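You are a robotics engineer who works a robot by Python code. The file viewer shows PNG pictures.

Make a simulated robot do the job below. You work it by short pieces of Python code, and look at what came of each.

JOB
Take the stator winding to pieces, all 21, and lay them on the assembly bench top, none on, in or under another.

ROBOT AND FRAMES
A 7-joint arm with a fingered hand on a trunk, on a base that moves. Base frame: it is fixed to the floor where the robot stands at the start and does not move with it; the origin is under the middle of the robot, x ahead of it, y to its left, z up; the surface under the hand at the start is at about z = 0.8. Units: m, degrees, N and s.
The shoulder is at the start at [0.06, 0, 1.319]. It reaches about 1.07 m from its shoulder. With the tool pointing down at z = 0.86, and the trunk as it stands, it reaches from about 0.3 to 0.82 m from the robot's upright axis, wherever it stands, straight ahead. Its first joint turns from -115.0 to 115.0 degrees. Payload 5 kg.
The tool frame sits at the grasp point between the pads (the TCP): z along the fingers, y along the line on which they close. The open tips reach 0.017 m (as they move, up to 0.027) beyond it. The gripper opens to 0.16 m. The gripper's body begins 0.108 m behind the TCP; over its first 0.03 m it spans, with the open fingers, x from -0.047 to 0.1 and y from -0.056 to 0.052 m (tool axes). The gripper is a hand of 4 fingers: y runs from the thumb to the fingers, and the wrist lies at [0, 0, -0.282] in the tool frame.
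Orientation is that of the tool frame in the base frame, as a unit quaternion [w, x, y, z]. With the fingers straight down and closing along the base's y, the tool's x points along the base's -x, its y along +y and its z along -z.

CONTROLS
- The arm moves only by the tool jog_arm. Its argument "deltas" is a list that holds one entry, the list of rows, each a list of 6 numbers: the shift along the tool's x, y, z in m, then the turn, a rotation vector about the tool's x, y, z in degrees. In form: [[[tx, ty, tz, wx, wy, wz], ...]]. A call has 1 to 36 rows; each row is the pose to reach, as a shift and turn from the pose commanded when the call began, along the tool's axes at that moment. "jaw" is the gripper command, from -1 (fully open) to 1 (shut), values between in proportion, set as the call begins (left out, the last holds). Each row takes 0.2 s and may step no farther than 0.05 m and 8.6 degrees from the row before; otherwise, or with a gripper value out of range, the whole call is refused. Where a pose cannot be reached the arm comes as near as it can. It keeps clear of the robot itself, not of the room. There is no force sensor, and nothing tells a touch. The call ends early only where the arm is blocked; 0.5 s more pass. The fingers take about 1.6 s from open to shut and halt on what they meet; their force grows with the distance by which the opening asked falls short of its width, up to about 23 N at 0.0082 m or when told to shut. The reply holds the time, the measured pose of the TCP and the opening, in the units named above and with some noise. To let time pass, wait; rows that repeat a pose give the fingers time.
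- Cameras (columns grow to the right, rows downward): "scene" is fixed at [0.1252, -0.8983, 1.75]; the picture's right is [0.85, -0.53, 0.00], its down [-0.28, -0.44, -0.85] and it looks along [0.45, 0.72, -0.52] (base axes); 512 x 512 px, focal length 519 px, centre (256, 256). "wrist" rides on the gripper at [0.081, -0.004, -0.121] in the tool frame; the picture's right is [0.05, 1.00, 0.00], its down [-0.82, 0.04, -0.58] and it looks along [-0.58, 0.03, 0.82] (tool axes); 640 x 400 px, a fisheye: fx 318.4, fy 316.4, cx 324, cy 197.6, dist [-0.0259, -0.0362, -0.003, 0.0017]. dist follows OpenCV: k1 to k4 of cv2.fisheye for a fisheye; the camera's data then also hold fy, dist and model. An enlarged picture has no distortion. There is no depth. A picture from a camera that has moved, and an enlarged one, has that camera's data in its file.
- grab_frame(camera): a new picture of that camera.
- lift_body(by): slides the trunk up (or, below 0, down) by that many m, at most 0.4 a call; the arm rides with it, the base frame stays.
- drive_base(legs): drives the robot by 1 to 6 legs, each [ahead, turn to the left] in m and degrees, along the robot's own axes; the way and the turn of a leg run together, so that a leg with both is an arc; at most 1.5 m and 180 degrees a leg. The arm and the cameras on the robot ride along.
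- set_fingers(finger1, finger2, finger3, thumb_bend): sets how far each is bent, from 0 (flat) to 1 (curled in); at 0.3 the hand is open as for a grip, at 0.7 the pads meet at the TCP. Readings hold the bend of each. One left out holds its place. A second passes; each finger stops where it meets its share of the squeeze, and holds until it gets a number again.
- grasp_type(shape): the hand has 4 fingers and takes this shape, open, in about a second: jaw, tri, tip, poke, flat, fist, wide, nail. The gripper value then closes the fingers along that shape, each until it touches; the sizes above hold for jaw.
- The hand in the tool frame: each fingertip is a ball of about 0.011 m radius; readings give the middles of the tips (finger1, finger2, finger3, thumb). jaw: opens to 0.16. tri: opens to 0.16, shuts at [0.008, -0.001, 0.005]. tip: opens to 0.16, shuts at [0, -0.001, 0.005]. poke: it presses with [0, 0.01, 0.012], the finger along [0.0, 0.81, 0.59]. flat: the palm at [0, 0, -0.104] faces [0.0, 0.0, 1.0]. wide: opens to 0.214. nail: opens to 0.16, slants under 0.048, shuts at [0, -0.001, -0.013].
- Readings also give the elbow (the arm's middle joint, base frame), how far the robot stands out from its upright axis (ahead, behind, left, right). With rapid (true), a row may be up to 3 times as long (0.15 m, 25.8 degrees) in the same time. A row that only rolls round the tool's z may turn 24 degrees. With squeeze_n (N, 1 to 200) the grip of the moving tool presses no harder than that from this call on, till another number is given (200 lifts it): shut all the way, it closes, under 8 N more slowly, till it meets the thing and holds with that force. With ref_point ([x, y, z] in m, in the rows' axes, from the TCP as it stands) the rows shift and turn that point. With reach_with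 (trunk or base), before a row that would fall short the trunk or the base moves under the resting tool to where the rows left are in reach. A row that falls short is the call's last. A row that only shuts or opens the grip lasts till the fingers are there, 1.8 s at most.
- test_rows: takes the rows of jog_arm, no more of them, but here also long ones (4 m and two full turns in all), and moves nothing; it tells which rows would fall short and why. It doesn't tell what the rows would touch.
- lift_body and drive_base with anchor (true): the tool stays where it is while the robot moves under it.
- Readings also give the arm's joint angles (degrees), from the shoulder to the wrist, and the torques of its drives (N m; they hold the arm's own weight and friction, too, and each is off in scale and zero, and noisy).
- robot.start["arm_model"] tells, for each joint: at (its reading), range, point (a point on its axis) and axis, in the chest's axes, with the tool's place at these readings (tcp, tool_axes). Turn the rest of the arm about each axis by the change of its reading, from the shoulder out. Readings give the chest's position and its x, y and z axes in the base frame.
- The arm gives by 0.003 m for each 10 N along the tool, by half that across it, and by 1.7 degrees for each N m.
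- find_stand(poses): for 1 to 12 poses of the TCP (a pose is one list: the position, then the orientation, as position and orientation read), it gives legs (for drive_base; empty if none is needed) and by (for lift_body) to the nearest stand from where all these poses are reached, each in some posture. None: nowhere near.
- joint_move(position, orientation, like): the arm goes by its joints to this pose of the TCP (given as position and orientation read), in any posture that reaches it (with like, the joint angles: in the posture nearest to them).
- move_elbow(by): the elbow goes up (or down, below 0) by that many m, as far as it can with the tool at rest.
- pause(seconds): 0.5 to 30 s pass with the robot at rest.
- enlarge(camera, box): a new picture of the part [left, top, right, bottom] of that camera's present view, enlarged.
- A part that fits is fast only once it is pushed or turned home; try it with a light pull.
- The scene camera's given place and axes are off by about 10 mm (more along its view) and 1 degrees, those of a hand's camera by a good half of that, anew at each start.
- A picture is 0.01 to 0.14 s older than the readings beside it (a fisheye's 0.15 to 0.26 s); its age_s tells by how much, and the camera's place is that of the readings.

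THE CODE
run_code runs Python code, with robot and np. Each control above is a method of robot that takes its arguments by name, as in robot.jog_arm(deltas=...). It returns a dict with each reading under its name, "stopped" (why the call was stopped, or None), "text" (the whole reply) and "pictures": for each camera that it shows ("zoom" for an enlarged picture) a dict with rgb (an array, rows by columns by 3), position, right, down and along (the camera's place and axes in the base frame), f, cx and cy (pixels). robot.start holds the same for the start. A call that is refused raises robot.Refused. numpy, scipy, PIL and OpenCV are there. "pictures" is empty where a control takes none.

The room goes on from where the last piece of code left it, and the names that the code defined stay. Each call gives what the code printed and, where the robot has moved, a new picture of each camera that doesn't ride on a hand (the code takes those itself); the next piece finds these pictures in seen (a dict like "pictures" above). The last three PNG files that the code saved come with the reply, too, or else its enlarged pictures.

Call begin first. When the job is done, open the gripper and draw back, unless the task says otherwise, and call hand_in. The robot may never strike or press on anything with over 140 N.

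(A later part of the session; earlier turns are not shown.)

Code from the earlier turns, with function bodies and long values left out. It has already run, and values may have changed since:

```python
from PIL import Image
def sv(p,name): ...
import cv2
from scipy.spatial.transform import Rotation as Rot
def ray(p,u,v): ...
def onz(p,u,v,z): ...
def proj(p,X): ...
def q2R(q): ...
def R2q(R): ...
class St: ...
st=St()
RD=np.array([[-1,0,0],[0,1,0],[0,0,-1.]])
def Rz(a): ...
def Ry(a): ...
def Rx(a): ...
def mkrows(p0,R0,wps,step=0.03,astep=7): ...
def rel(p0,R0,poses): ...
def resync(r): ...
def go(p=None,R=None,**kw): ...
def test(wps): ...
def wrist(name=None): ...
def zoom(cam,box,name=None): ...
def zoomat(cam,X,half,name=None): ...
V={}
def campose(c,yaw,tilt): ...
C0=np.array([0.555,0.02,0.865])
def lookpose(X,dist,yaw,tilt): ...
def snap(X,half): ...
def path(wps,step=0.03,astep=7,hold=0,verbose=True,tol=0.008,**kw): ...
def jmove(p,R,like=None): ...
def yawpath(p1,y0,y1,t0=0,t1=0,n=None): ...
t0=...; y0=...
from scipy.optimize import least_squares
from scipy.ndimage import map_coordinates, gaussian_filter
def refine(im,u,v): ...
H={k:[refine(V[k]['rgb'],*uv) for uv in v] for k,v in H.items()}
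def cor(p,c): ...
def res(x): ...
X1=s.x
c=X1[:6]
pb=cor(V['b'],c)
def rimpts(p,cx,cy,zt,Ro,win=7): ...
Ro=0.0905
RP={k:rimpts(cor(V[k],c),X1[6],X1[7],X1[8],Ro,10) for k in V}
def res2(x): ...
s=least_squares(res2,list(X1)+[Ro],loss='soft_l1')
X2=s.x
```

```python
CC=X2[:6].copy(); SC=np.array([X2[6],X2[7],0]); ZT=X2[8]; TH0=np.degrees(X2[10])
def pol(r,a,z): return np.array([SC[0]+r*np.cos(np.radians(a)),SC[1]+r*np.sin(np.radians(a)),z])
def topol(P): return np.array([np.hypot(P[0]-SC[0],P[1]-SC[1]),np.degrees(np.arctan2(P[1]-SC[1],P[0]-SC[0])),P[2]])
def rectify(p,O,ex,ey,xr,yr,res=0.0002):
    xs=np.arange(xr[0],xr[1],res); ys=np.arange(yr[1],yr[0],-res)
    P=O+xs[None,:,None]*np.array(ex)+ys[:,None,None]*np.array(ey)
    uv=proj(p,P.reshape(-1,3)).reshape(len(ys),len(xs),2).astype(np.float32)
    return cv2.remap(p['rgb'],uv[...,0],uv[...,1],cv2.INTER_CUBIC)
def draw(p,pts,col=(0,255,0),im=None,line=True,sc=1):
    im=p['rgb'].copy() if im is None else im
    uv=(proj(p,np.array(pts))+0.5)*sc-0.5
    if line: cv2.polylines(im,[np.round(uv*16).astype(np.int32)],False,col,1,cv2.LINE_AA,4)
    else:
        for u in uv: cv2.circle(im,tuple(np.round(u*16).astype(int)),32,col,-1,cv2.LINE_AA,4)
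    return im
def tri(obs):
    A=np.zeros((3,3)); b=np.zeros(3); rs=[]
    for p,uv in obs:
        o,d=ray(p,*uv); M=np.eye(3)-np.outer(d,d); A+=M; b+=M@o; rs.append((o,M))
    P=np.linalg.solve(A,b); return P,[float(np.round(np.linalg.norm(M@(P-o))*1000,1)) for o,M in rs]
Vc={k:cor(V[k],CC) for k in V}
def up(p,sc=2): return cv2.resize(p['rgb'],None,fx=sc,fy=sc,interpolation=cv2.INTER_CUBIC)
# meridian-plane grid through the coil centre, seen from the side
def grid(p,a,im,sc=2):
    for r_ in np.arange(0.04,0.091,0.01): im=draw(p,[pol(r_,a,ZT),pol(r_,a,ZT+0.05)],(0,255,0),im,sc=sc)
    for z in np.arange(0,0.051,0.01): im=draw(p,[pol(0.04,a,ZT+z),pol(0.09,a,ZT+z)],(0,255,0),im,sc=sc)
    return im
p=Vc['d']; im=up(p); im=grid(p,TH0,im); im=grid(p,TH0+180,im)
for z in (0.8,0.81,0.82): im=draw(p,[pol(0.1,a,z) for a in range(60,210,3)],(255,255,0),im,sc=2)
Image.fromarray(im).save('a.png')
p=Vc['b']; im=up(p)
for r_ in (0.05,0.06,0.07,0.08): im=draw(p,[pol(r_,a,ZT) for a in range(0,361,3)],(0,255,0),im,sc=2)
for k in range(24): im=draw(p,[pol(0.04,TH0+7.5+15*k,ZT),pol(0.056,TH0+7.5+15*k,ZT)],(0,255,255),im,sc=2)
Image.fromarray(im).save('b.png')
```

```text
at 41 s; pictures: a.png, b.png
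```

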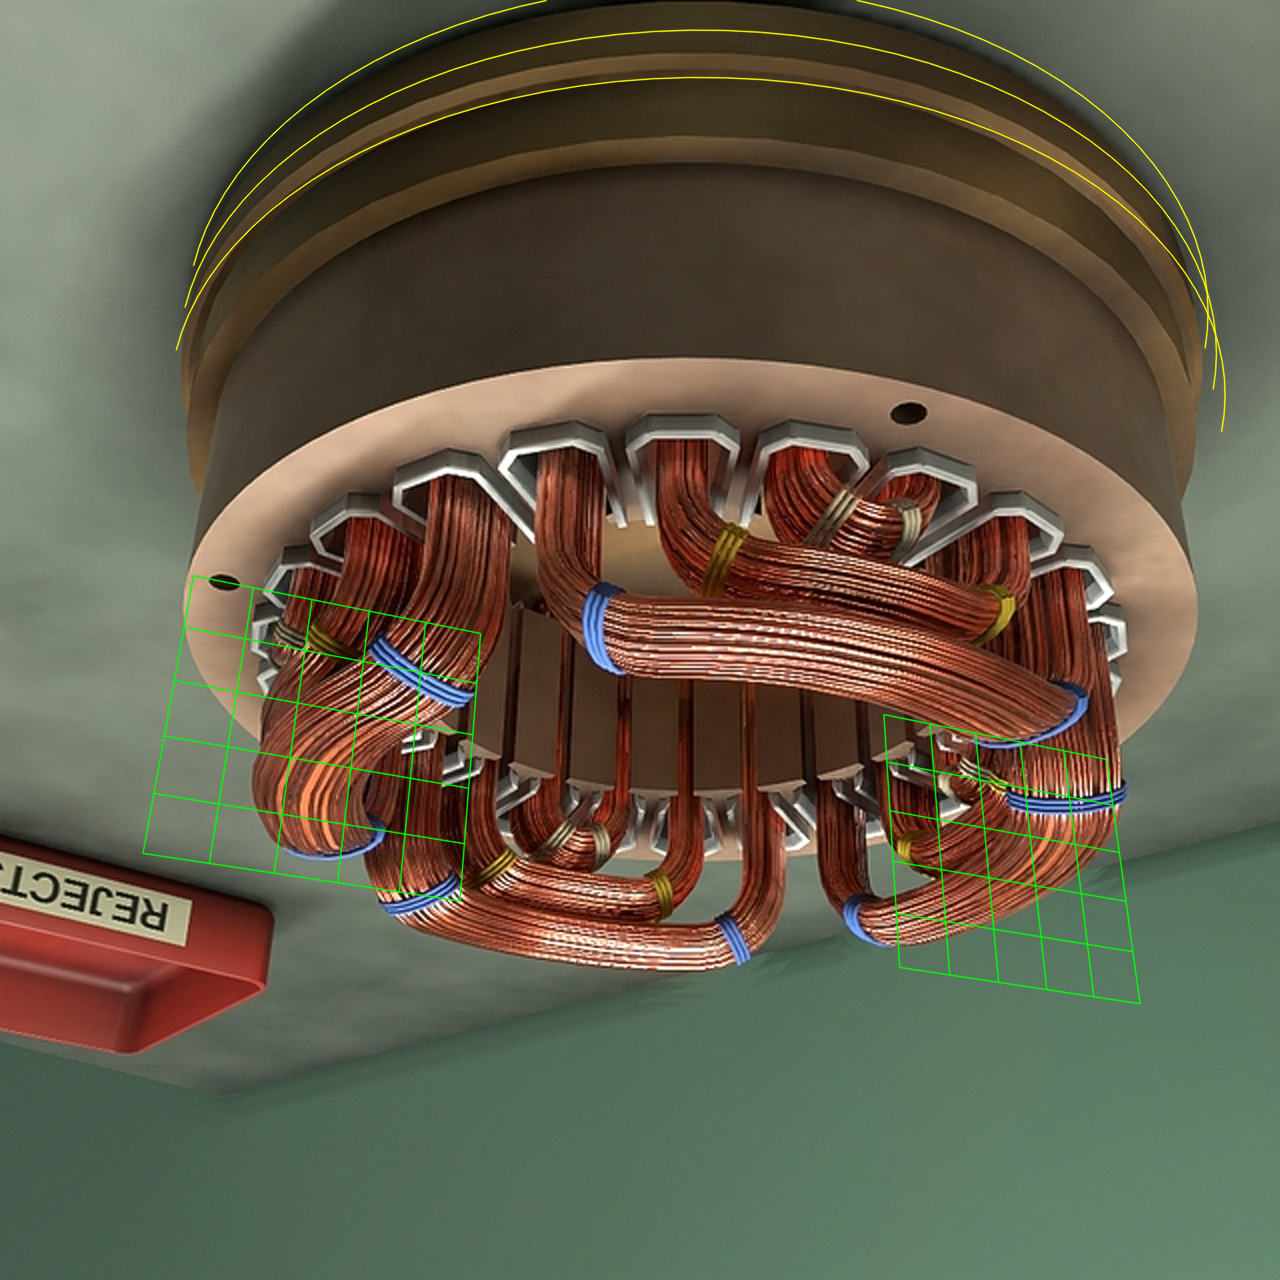

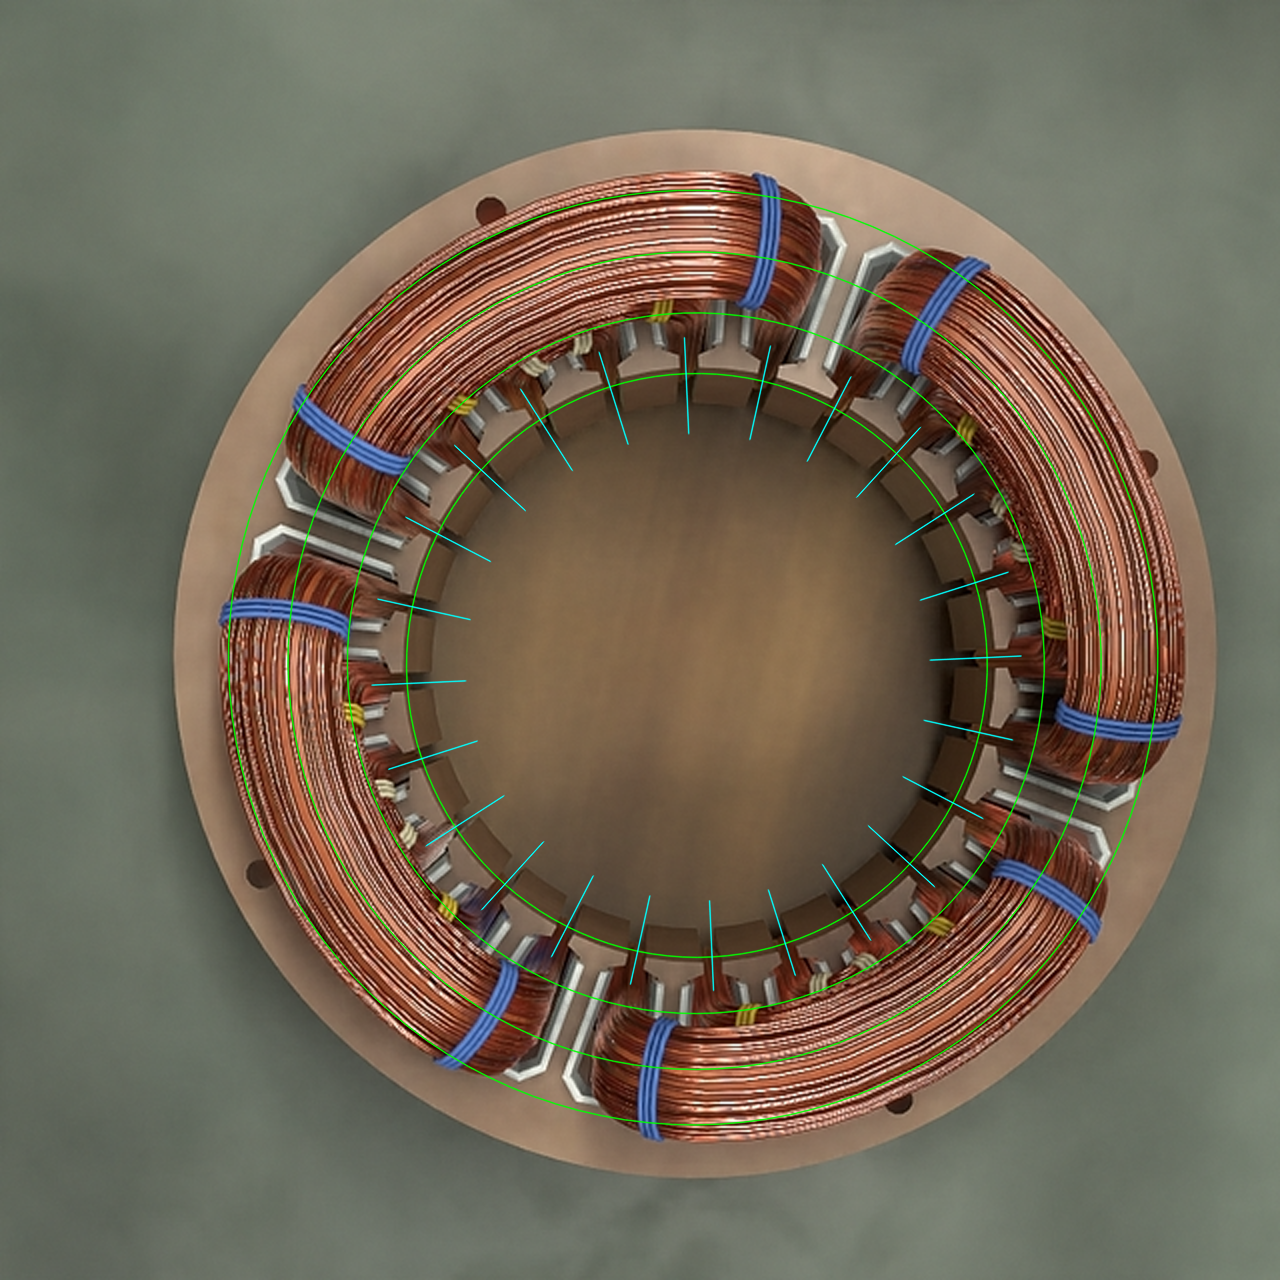

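```python
path(yawpath([0.5,-0.2,1.0],-220,-30,10,0)); print(st.last['joint angles'],st.last['elbow'])
def jaw(j,n=3,**kw):
    r=robot.jog_arm(deltas=[[[0,0,0,0,0,0]]*n],jaw=float(j),**kw); st.last=r; return r
FT={}
for shape in ['tip','nail']:
    r=robot.grasp_type(shape=shape); print(shape,r['width'],r['fingertips'])
    ims=[];ims2=[]
    for j in [0,0.4,0.6,0.75,0.9,1]:
        r=jaw(j); r=robot.pause(seconds=0.5); print(j,r['width'],r['bend'],r['fingertips']); FT[shape,j]=r
        if j in(0.4,0.75,1):
            ims.append(zoomat('scene',st.p+[0,0,0.05],50)['rgb']); ims2.append(cv2.resize(zoomat('wrist',st.p,80)['rgb'],(512,512)))
    Image.fromarray(np.vstack([np.hstack(ims),np.hstack(ims2)])).save(shape+'.png')
```

```text
t 47.4 pos [0.5009, -0.1996, 0.9987] err mm [ 0.9  0.4 -1.3] deg [-0.03 -0.11  0.34] w 0.1598
[20.4, 36.5, -4.6, 115.2, -2.6, 32.9, -97.9] [0.3051, -0.0922, 1.6098]
tip 0.1598 [[0.0298, 0.1227, -0.0131], [0.0004, 0.0901, 0.0064], [-0.03, 0.1237, -0.0131], [0.0001, -0.0931, 0.0049]]
0 0.08 [0.01, 0.5, 0.01, 0.5] [[0.0305, 0.1251, -0.0155], [0.0, 0.0498, 0.006], [-0.0297, 0.1256, -0.015], [0.0002, -0.0529, 0.0043]]
0.4 0.0483 [0.01, 0.58, 0.01, 0.58] [[0.0304, 0.125, -0.0149], [-0.0003, 0.0336, 0.0061], [-0.0297, 0.1256, -0.015], [0.0004, -0.0371, 0.0037]]
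0.6 0.0329 [0.01, 0.62, 0.01, 0.62] [[0.0297, 0.1253, -0.0148], [0.0003, 0.0261, 0.0054], [-0.0301, 0.1256, -0.0155], [0.0, -0.0282, 0.0045]]
0.75 0.0204 [0.01, 0.66, 0.03, 0.65] [[0.0297, 0.1253, -0.0148], [-0.0002, 0.0205, 0.0067], [-0.0301, 0.1217, -0.0116], [0.0, -0.0214, 0.0037]]
0.9 0.0075 [0.01, 0.68, 0.01, 0.68] [[0.0296, 0.1257, -0.0142], [-0.0002, 0.014, 0.0071], [-0.0301, 0.1251, -0.015], [0.0009, -0.0167, 0.0041]]
1 0.0002 [0.22, 0.71, 0.22, 0.7] [[0.03, 0.0998, 0.0032], [-0.0007, 0.0076, 0.0052], [-0.0299, 0.1015, 0.0018], [0.0001, -0.01, 0.0032]]
nail 0.1587 [[0.0294, 0.124, -0.0142], [0.0, 0.0839, 0.0093], [-0.03, 0.1237, -0.0133], [-0.0006, -0.0846, 0.0073]]
0 0.0798 [0.01, 0.5, 0.03, 0.5] [[0.0299, 0.1244, -0.0148], [0.0, 0.0515, 0.006], [-0.0298, 0.1224, -0.0118], [0.0007, -0.0529, 0.0036]]
0.4 0.0487 [0.02, 0.62, 0.03, 0.44] [[0.0308, 0.123, -0.0131], [-0.0005, 0.0345, -0.0119], [-0.0298, 0.1224, -0.0118], [-0.0001, -0.0373, -0.0145]]
0.6 0.0311 [0.01, 0.67, 0.01, 0.52] [[0.0307, 0.1253, -0.0152], [-0.0005, 0.0269, -0.0119], [-0.0294, 0.1245, -0.0148], [-0.0004, -0.0288, -0.0141]]
0.75 0.019 [0.02, 0.71, 0.02, 0.55] [[0.0296, 0.1246, -0.0141], [-0.0001, 0.0201, -0.012], [-0.0305, 0.1235, -0.0135], [0.0009, -0.0212, -0.0137]]
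0.9 0.0081 [0.02, 0.73, 0.02, 0.59] [[0.0295, 0.1235, -0.0133], [0.001, 0.014, -0.012], [-0.0299, 0.1238, -0.0134], [0.0004, -0.017, -0.0143]]
1 0.0 [0.22, 0.76, 0.16, 0.86] [[0.0294, 0.1007, 0.002], [0.0003, 0.0079, -0.0129], [-0.0298, 0.1076, -0.0021], [-0.0001, -0.0097, -0.0148]]
at 76 s; pictures: scene, tip.png, nail.png
```

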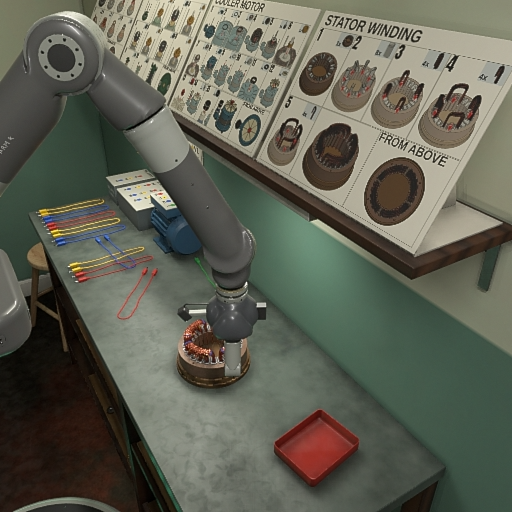

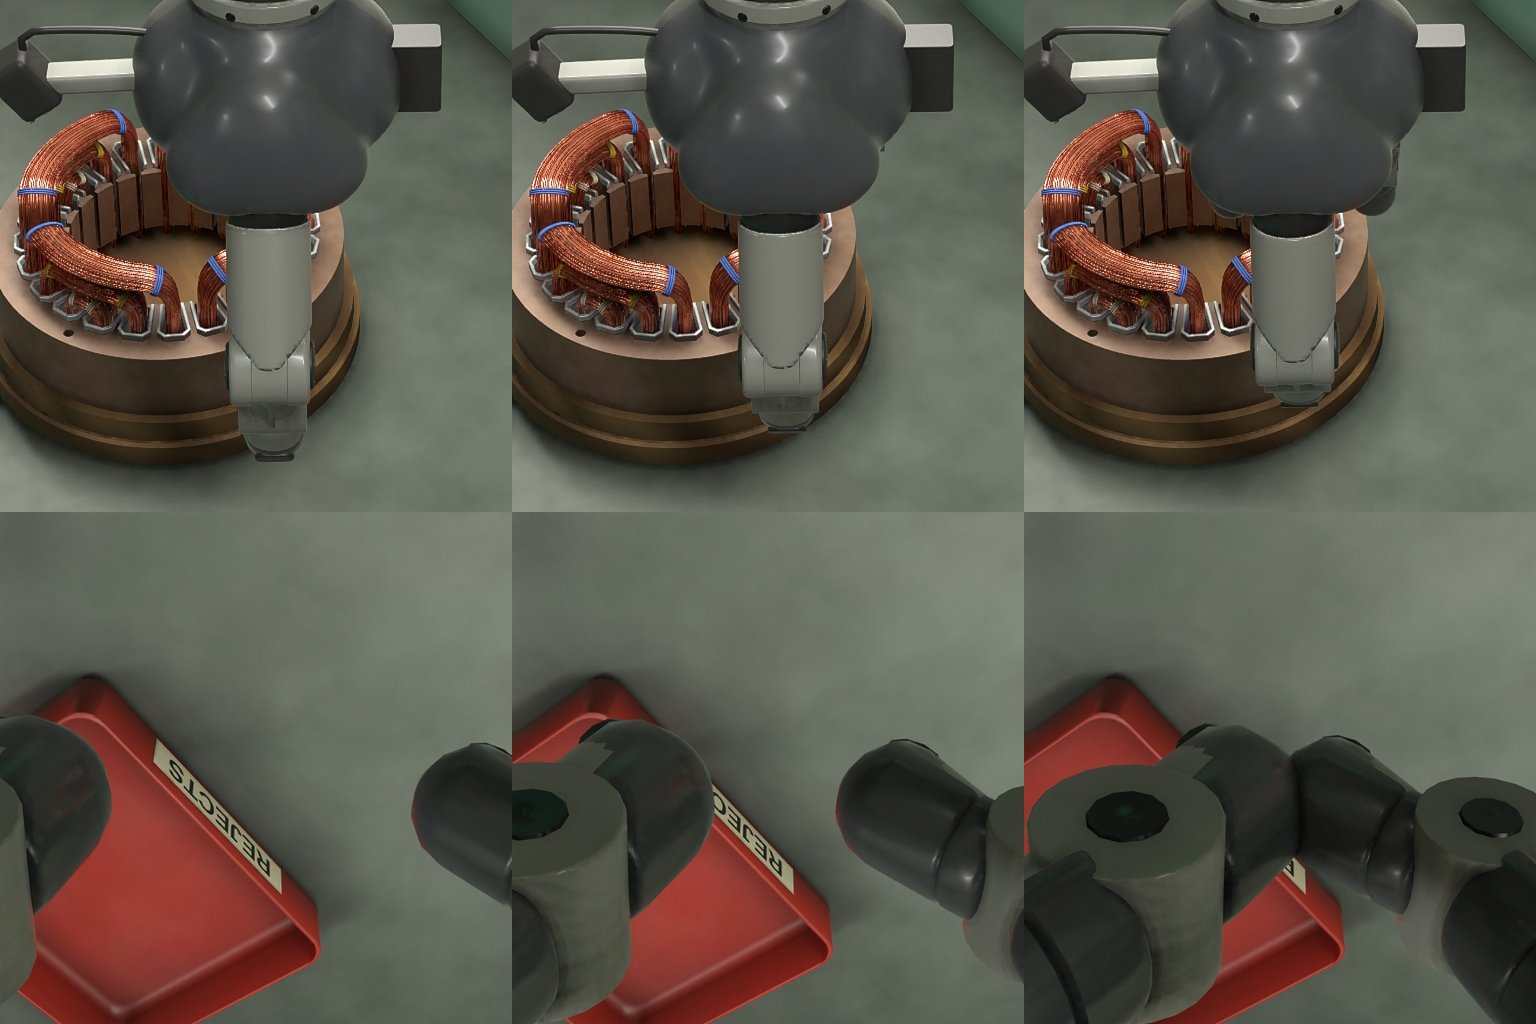

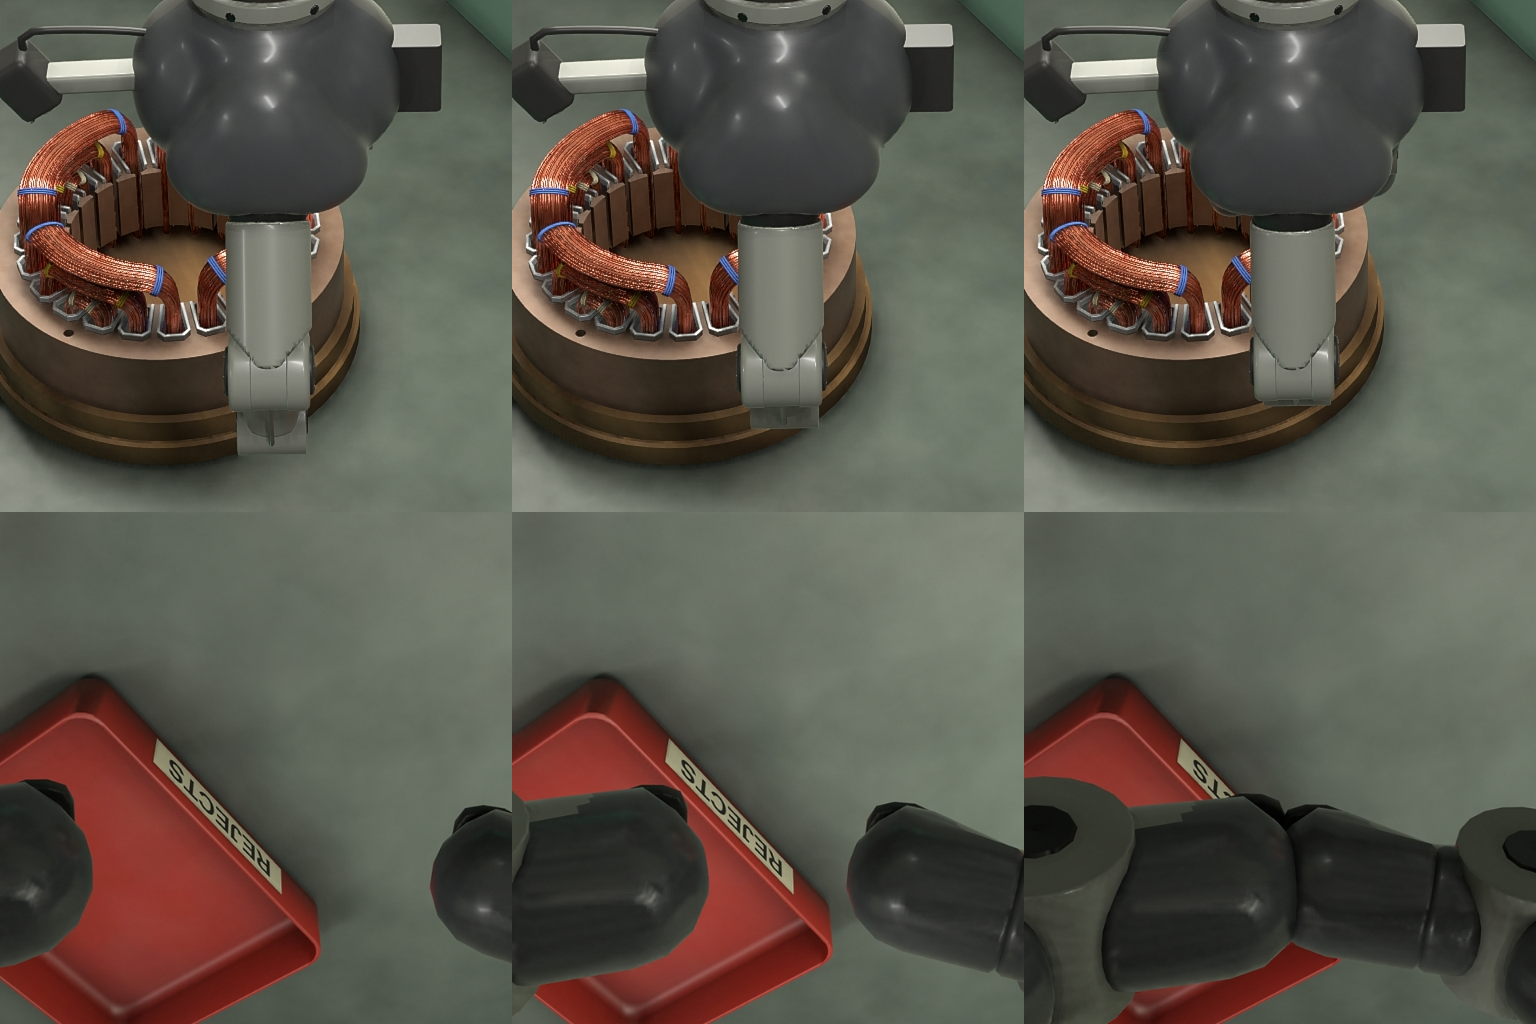

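```python
path(yawpath([0.40,-0.38,1.08],-30,-118,0,-48)); print(st.last['joint angles'],st.last['elbow'])
PROF={}
for shape in ['nail','tip']:
    r=robot.grasp_type(shape=shape)
    ims=[]
    for j in [0.4,0.7]:
        r=jaw(j); r=robot.pause(seconds=0.5); print(j,r['width'],r['bend'],r['fingertips'])
        p=zoomat('scene',st.p+st.R@[0,0,-0.03],48); PROF[shape,j]=(p,r)
        im=rectify(p,np.array(r['position']),q2R(r['orientation'])[:,1],-q2R(r['orientation'])[:,2],(-0.075,0.075),(-0.035,0.085),0.0002)
        for i in range(-7,8): cv2.line(im,(375+50*i,0),(375+50*i,599),(255,255,0) if i==0 else (0,160,0),1)
        for i in range(-3,9): cv2.line(im,(0,425-50*i),(749,425-50*i),(255,255,0) if i==0 else (0,160,0),1)
        ims.append(im)
    Image.fromarray(np.hstack(ims)).save(shape+'.png')
```

```text
t 79.8 pos [0.3995, -0.3789, 1.0804] err mm [-0.5  1.1  0.4] deg [-0.03 -0.21  0.15] w 0.0
[-29.6, 70.1, -69.6, 115.9, 16.2, 39.9, -25.2] [0.4003, 0.1489, 1.435]
0.4 0.0482 [0.01, 0.62, 0.01, 0.45] [[0.0295, 0.1249, -0.0152], [0.0002, 0.0332, -0.0122], [-0.0301, 0.1246, -0.0149], [0.0, -0.0366, -0.0133]]
0.7 0.0247 [0.01, 0.7, 0.01, 0.54] [[0.0295, 0.1249, -0.0152], [0.0003, 0.0214, -0.0117], [-0.0301, 0.1246, -0.0149], [-0.0001, -0.0249, -0.0143]]
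0.4 0.0465 [0.02, 0.58, 0.01, 0.59] [[0.0302, 0.1231, -0.0129], [0.0005, 0.0338, 0.006], [-0.0301, 0.1246, -0.0149], [0.0006, -0.0365, 0.0045]]
0.7 0.0228 [0.01, 0.64, 0.05, 0.64] [[0.0297, 0.125, -0.0156], [0.0002, 0.0224, 0.0057], [-0.0298, 0.1189, -0.0102], [0.0009, -0.0234, 0.0044]]
at 93 s; pictures: scene, nail.png, tip.png
```

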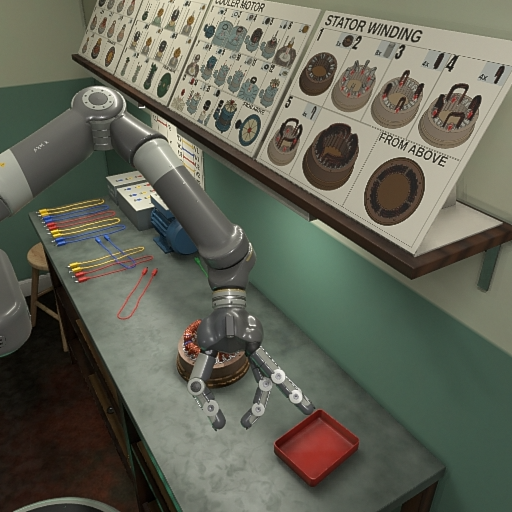

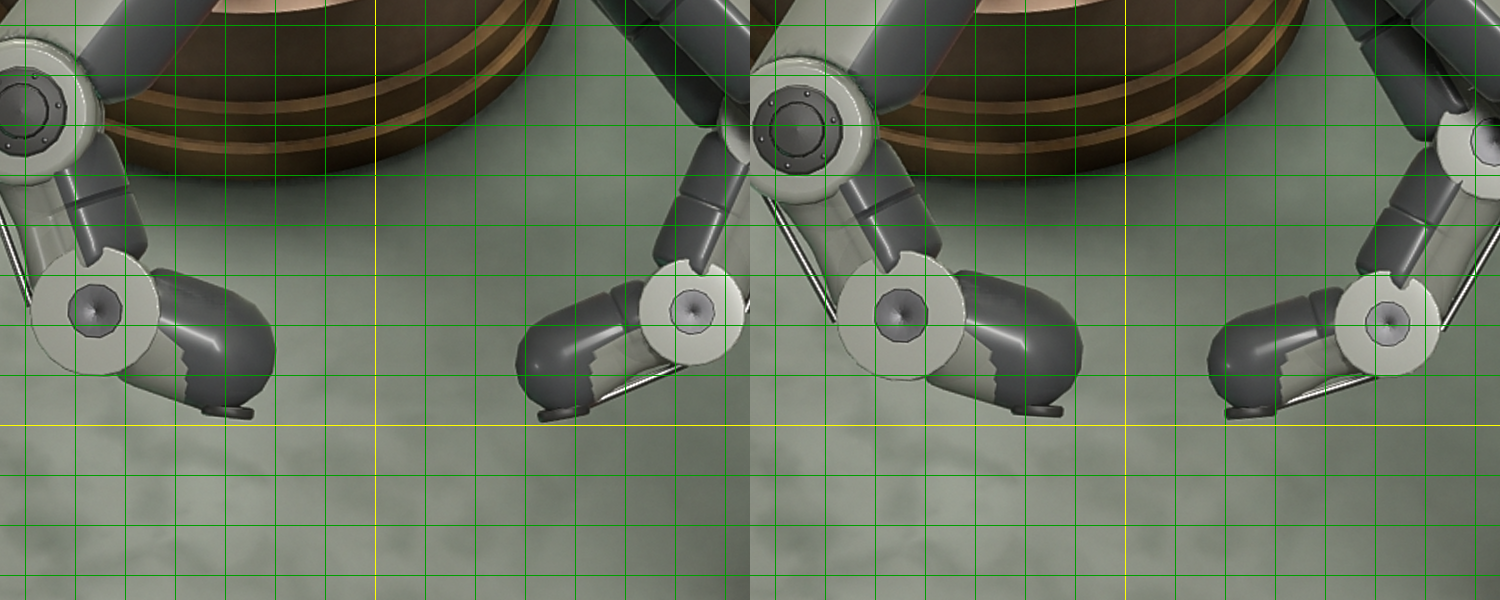

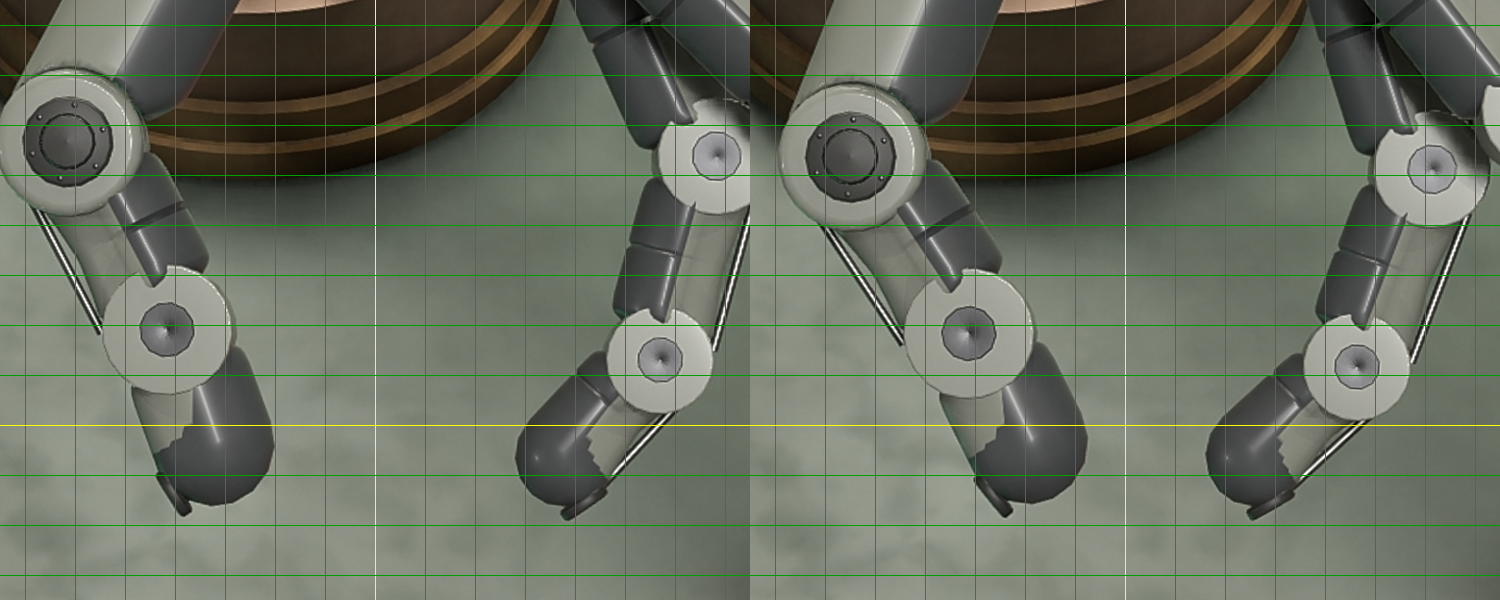

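```python
robot.grasp_type(shape='wide')
path(yawpath([0.52,-0.25,1.03],-118,-90,-48,20)); print(st.last['joint angles'],st.last['elbow'])
robot.pause(seconds=0.5); M1=cor(wrist(),CC)
go([0.52,0.20,1.03]); robot.pause(seconds=0.5); M2=cor(wrist(),CC)
def benchmap(ps,xr=(0.28,0.88),yr=(-0.56,0.52),res=0.001,z=0.8):
    # picture: right = -y, up = +x
    ims=[rectify(p,np.array([0,0,z]),[0,-1,0],[1,0,0],(-yr[1],-yr[0]),xr,res) for p in ps]
    ys=yr[1]-np.arange(ims[0].shape[1])*res
    d=np.array([abs(ys-p['position'][1]) for p in ps]).argmin(0)
    im=ims[0].copy()
    for i in range(len(ps)): im[:,d==i]=ims[i][:,d==i]
    for x in np.arange(0.3,0.9,0.1):
        v=int(round((xr[1]-x)/res)); cv2.line(im,(0,v),(im.shape[1],v),(255,255,0),1); cv2.putText(im,'%.1f'%x,(2,v-2),0,0.45,(255,255,0))
    for y in np.arange(-0.5,0.55,0.1):
        u=int(round((yr[1]-y)/res)); cv2.line(im,(u,0),(u,im.shape[0]),(255,255,0),1); cv2.putText(im,'%.1f'%y,(u+2,12),0,0.45,(255,255,0))
    return im
Image.fromarray(benchmap([M1,M2])).save('a.png')
```

```text
t 96.8 pos [0.5223, -0.2508, 1.0306] err mm [ 2.3 -0.8  0.6] deg [-0.05  0.04  0.25] w 0.2126
[17.8, 46.8, -25.8, 96.6, 20.2, 71.4, -84.7] [0.3481, -0.1106, 1.5563]
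t 100.8 pos [0.5164, 0.2, 1.0293] err mm [-3.6  0.  -0.7] deg [-0.21  0.09 -0.07] w 0.2126
at 101 s; pictures: scene, a.png
```

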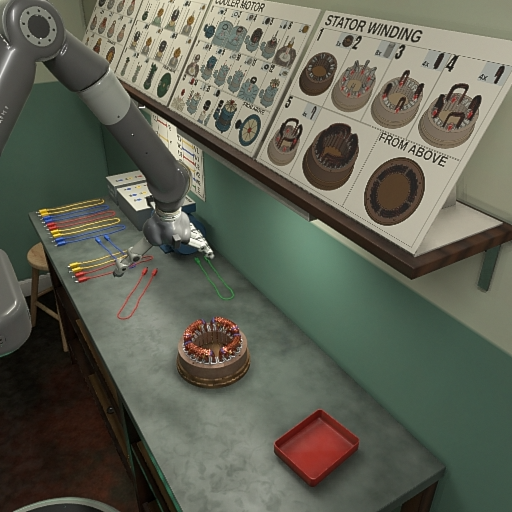

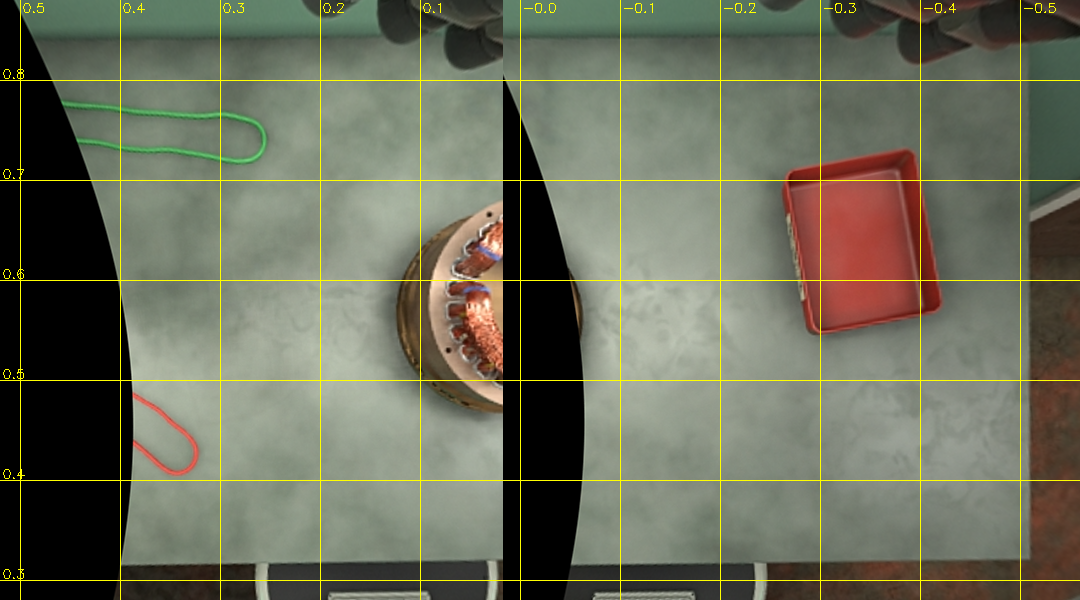

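```python
def jw(w): return float(1-2*w/0.16)
def RR(th): return Rz(th-90)@RD
path(yawpath(pol(0.064,TH0,0.96),-90,TH0-90,20,0)); print(st.last['joint angles'],st.last['elbow'])
robot.grasp_type(shape='tip'); r=jaw(jw(0.040)); print(r['width'],r['fingertips'])
def settle(p,R,n=2,tol=0.0005,**kw):
    # go to p, then remove the remaining error
    r=go(p,R,verbose=False,**kw)
    for i in range(n):
        e=np.array(r['position'])-p
        if np.linalg.norm(e)<tol: break
        r=go(st.p-e,R,verbose=False)
    print('pos',r['position'],'err mm',np.round((np.array(r['position'])-p)*1000,1),'deg',np.round(np.degrees(Rot.from_matrix(q2R(r['orientation'])@R.T).as_rotvec()),2),'w',r['width']); return r
r=settle(pol(0.064,TH0,ZT+0.062),RR(TH0),step=0.01)
robot.pause(seconds=0.5)
def look(X=None,half=70,name=None):
    p=cor(zoomat('wrist',st.p if X is None else X,half),CC)
    if name: sv(p,name)
    return p
def tips(r): return np.array(r['position'])+np.array(r['fingertips'])@q2R(r['orientation']).T
p=look(half=90); im=p['rgb'].copy()
for P in tips(r)[[1,3]]:
    u=proj(p,P)[0]; rad=p['f']*0.011/((P-p['position'])@p['along']); cv2.circle(im,tuple(u.astype(int)),int(rad),(0,255,0),1)
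im=draw(p,[pol(0.09,a,ZT) for a in range(0,361,3)],im=im)
Image.fromarray(im).save('a.png')
zoomat('scene',st.p,45,'b.png');
```

```text
t 103.1 pos [0.6207, 0.0618, 0.9593] err mm [ 0.5  2.8 -0.7] deg [-0.1   0.06 -0.06] w 0.2126
[-25.2, 51.5, -25.1, 98.2, 21.2, 43.9, -57.6] [0.3596, 0.1208, 1.532]
0.0389 [[0.0302, 0.1246, -0.0149], [-0.0006, 0.0294, 0.0059], [-0.0295, 0.1251, -0.015], [0.0, -0.033, 0.0039]]
pos [0.6203, 0.0573, 0.9264] err mm [ 0.1 -1.7  1. ] deg [-0.37 -0.18 -0.22] w 0.0389
at 110 s; pictures: scene, a.png, b.png
```

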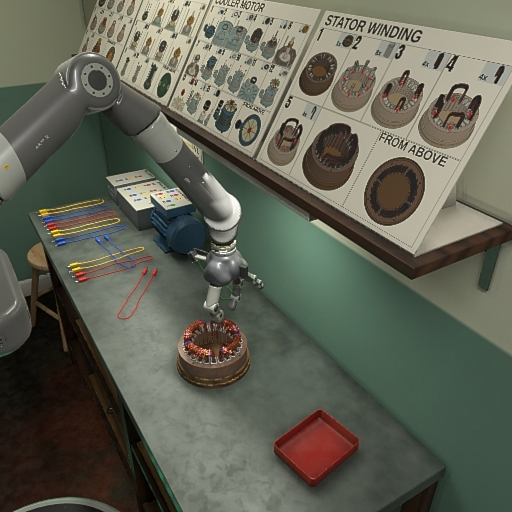

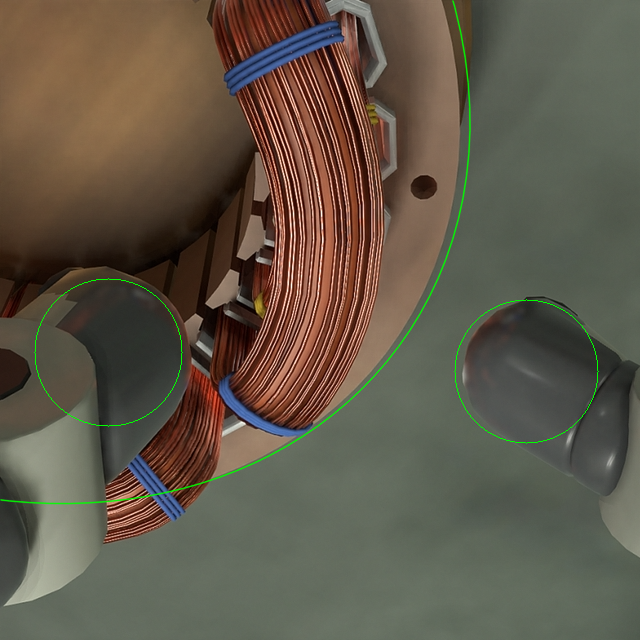

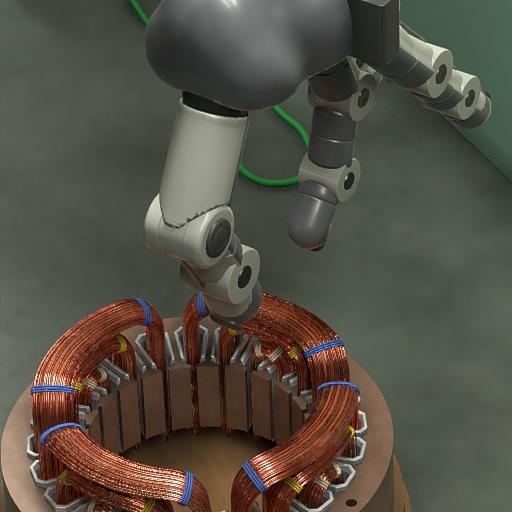

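```python
r=robot.pause(seconds=0.5); print(r['position'],r['orientation'],st.p)
r=go(st.p+[0,0,-0.028],step=0.007); print(r['fingertips'],r['joint torques'])
r=jaw(1,n=1,squeeze_n=12); r=robot.pause(seconds=0.5); print(r['position'],r['width'],r['fingertips'],r['joint torques'])
p=look(half=90,name='a.png')
r=go(st.p+[0,0,0.012],step=0.003); print(r['fingertips'],r['joint torques'])
robot.pause(seconds=0.5); p=look(half=90,name='b.png'); zoomat('scene',st.p,45,'c.png');
```

```text
[0.6203, 0.0575, 0.9264] [0.003, 0.513, 0.858, -0.002] [0.6198 0.0576 0.9257]
t 111.2 pos [0.6219, 0.0596, 0.8984] err mm [2.1 2.  0.7] deg [-0.41 -0.02 -0.22] w 0.0389
[[0.0302, 0.1246, -0.0149], [-0.0006, 0.0299, 0.0058], [-0.0295, 0.1251, -0.015], [0.0, -0.033, 0.0039]] [1.07, -41.21, -3.0, -8.61, 0.13, -0.23, 0.0]
[0.6195, 0.0591, 0.8966] 0.0158 [[0.0309, 0.1012, 0.002], [0.0008, 0.0178, 0.0057], [-0.0304, 0.1017, 0.0024], [-0.0002, -0.0177, 0.0041]] [-0.31, -43.12, -3.23, -9.34, 0.09, -0.23, -0.02]
t 114.7 pos [0.6207, 0.0581, 0.91] err mm [0.9 0.5 0.3] deg [-0.37 -0.18 -0.22] w 0.0157
[[0.03, 0.1001, 0.0032], [0.0008, 0.0178, 0.0057], [-0.0298, 0.0998, 0.0024], [-0.0002, -0.0177, 0.0041]] [-0.62, -41.16, -3.47, -9.45, -0.07, -0.08, 0.0]
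at 115 s; pictures: scene, a.png, b.png, c.png
```

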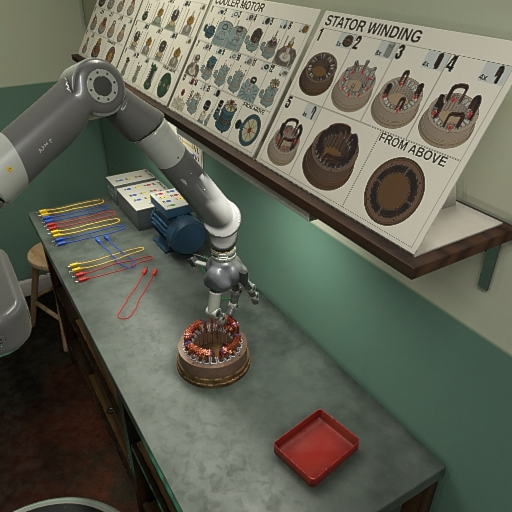

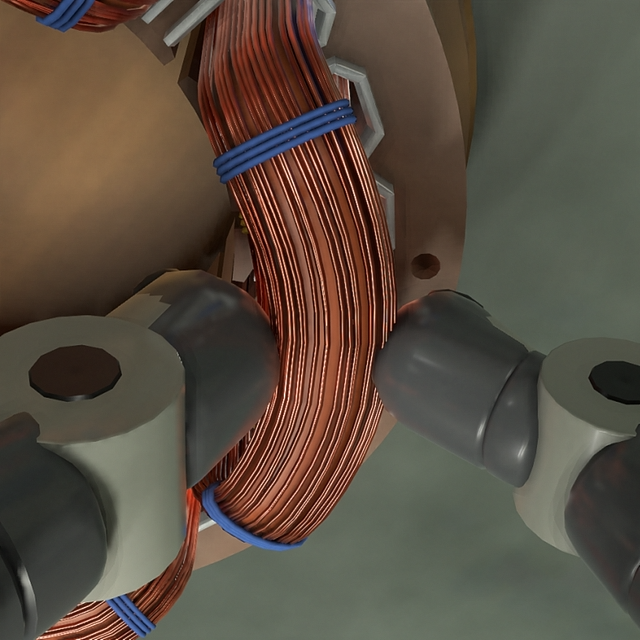

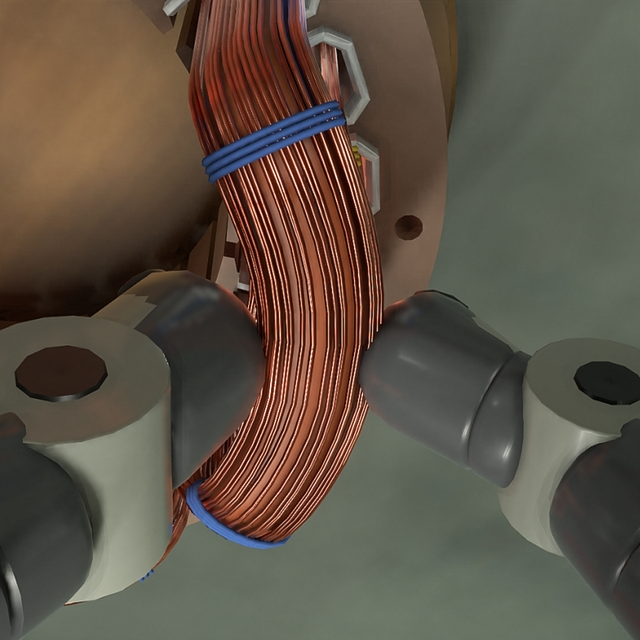

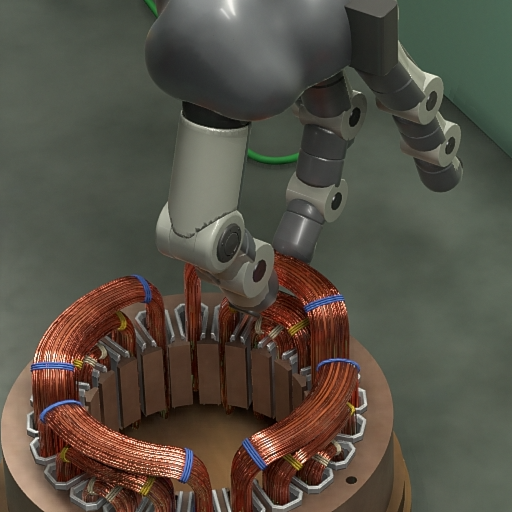

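```python
r=go(st.p+[0,0,0.046],step=0.005); print(r['fingertips'],r['joint torques'])
robot.pause(seconds=0.5); p=look(st.p+[0,0,-0.03],half=120,name='b.png'); ps=zoomat('scene',st.p+[0,0,-0.03],45,'c.png'); zoom('scene',[150,120,350,320],'d.png');
```

```text
t 117.6 pos [0.6199, 0.0577, 0.9562] err mm [0.1 0.1 0.5] deg [-0.37 -0.18 -0.22] w 0.0157
[[0.03, 0.1001, 0.0032], [0.0008, 0.0178, 0.0057], [-0.0298, 0.0998, 0.0024], [-0.0002, -0.0177, 0.0041]] [-0.03, -40.89, -3.68, -10.47, -0.11, -0.06, -0.04]
at 118 s; pictures: scene, b.png, c.png, d.png
```

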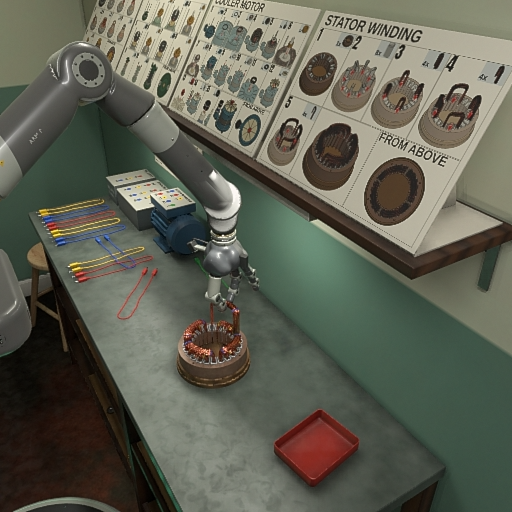

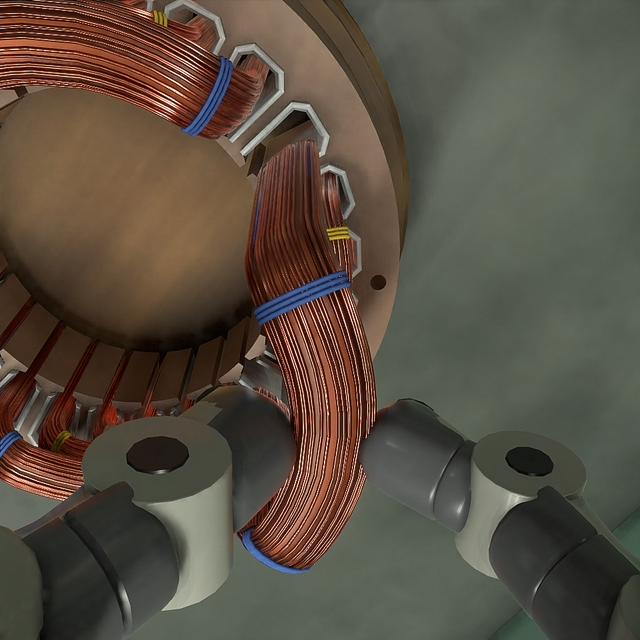

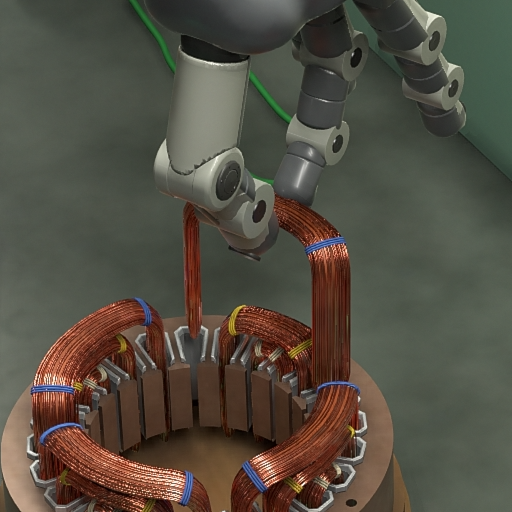

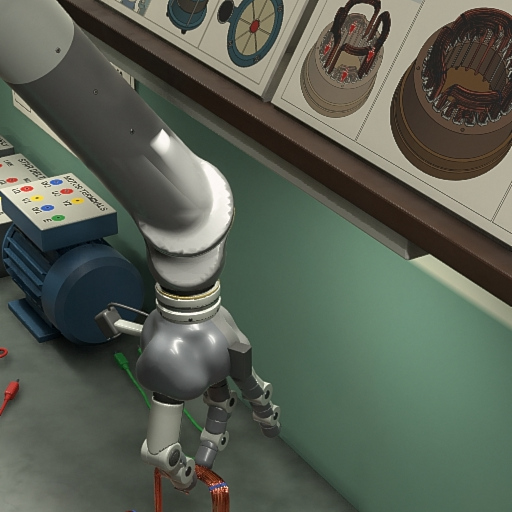

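```python
for uv in [(318,145),(300,140)]:
    for z in (0.87,0.875,0.88,0.885,0.89): print(uv,topol(onz(p,*uv,z)))
def RL(phi,al): return Rz(phi-90)@Rx(al)@RD
P1=np.array([0.735,-0.17,0.8])
wps=[(st.p+[0,0,0.008],st.R),(st.p+[0,0,0.035],RL(TH0,20)),(np.array([0.66,-0.08,0.99]),RL(10,35)),(P1+[0,0,0.11],RL(0,55))]
test(wps+[(P1+[0,0,0.055],RL(0,55))])
r=path(wps,step=0.015,astep=4); print(r['joint angles'],r['elbow'],r['fingertips'])
robot.pause(seconds=0.5); p=look(st.p+st.R@[0,0,0.03],half=120,name='b.png'); ps=zoomat('scene',st.p+[0,0,-0.03],55,'c.png')
```

```text
(318, 145) [ 0.0717 63.3806  0.87  ]
(318, 145) [ 0.0723 64.1916  0.875 ]
(318, 145) [ 0.0729 64.9896  0.88  ]
(318, 145) [ 0.0735 65.7746  0.885 ]
(318, 145) [ 0.0741 66.5466  0.89  ]
(300, 140) [ 0.0682 66.4738  0.87  ]
(300, 140) [ 0.0689 67.2208  0.875 ]
(300, 140) [ 0.0697 67.9524  0.88  ]
(300, 140) [ 0.0704 68.6689  0.885 ]
(300, 140) [ 0.0712 69.3705  0.89  ]
every row is in reach
fingertips at the last pose, as now bent (base frame): [[0.795, -0.14, 0.935], [0.75, -0.17, 0.866], [0.795, -0.2, 0.935], [0.728, -0.17, 0.838]]
t 123.7 pos [0.7343, -0.1705, 0.9116] err mm [-0.7 -0.5  1.6] deg [0.07 0.2  0.04] w 0.0158
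[67.3, 87.9, 53.3, 105.5, 11.6, -37.8, -66.9] [0.2375, -0.3425, 1.3074] [[0.03, 0.1001, 0.0032], [0.0008, 0.0178, 0.0057], [-0.0298, 0.0998, 0.0024], [-0.0002, -0.0177, 0.0041]]
at 124 s; pictures: scene, b.png, c.png
```

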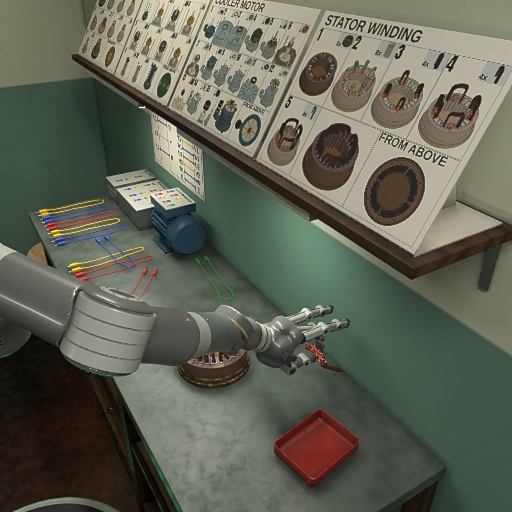

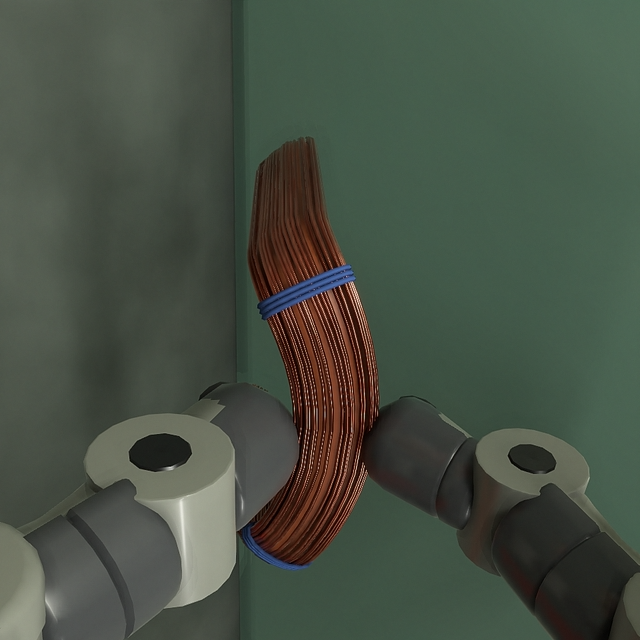

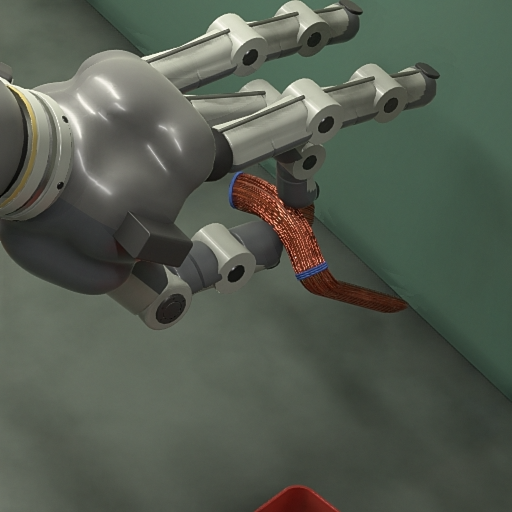

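```python
ims=[]
go(P1+[0,0,0.072],step=0.008)
for h in [0.066,0.062,0.058,0.054,0.050]:
    r=go(P1+[0,0,h],step=0.002); robot.pause(seconds=0.5)
    w=look(st.p+st.R@[0,0,0.03],half=120); im=rectify(w,np.array(r['position']),q2R(r['orientation'])[:,1],-q2R(r['orientation'])[:,2],(-0.06,0.06),(-0.22,0.03),0.0004) if 0 else w['rgb'][60:500,130:430]
    ims.append(im); print(r['fingertips'][1],r['fingertips'][3],r['joint torques'])
Image.fromarray(np.hstack(ims)).save('a.png'); ps=zoomat('scene',st.p+[0,0,-0.03],55,'c.png')
```

```text
t 125.6 pos [0.7351, -0.1705, 0.8716] err mm [ 0.1 -0.5 -0.4] deg [0.07 0.2  0.04] w 0.0158
t 126.5 pos [0.7344, -0.168, 0.8656] err mm [-0.6  2.  -0.4] deg [ 0.07 -0.16  0.04] w 0.0158
[0.0008, 0.0178, 0.0057] [-0.0002, -0.0177, 0.0041] [0.8, -34.91, 10.94, 1.85, -0.96, -0.89, 0.03]
t 127.7 pos [0.737, -0.1701, 0.863] err mm [ 2.  -0.1  1. ] deg [ 0.11  0.02 -0.03] w 0.0159
[-0.0003, 0.0179, 0.005] [-0.0002, -0.0177, 0.0041] [1.35, -34.83, 10.35, 1.58, -0.87, -0.89, -0.01]
t 128.9 pos [0.7352, -0.17, 0.859] err mm [0.2 0.  1. ] deg [ 0.07 -0.02  0.04] w 0.016
[-0.0003, 0.0179, 0.005] [-0.0002, -0.0177, 0.0041] [0.72, -35.02, 10.89, 1.13, -0.81, -0.8, 0.02]
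t 130.0 pos [0.7365, -0.1688, 0.8565] err mm [1.5 1.2 2.5] deg [0.11 0.09 0.15] w 0.0162
[-0.0004, 0.0182, 0.0046] [-0.0001, -0.0197, 0.0043] [0.24, -34.63, 10.63, 1.37, -0.83, -0.64, -0.02]
t 131.4 pos [0.7348, -0.1701, 0.8511] err mm [-0.2 -0.1  1.1] deg [0.18 0.09 0.  ] w 0.0074
[-0.0004, 0.0102, 0.0041] [-0.0001, -0.0128, 0.0022] [0.47, -35.1, 10.37, 2.2, -0.91, -0.71, -0.02]
at 132 s; pictures: scene, a.png, c.png
```

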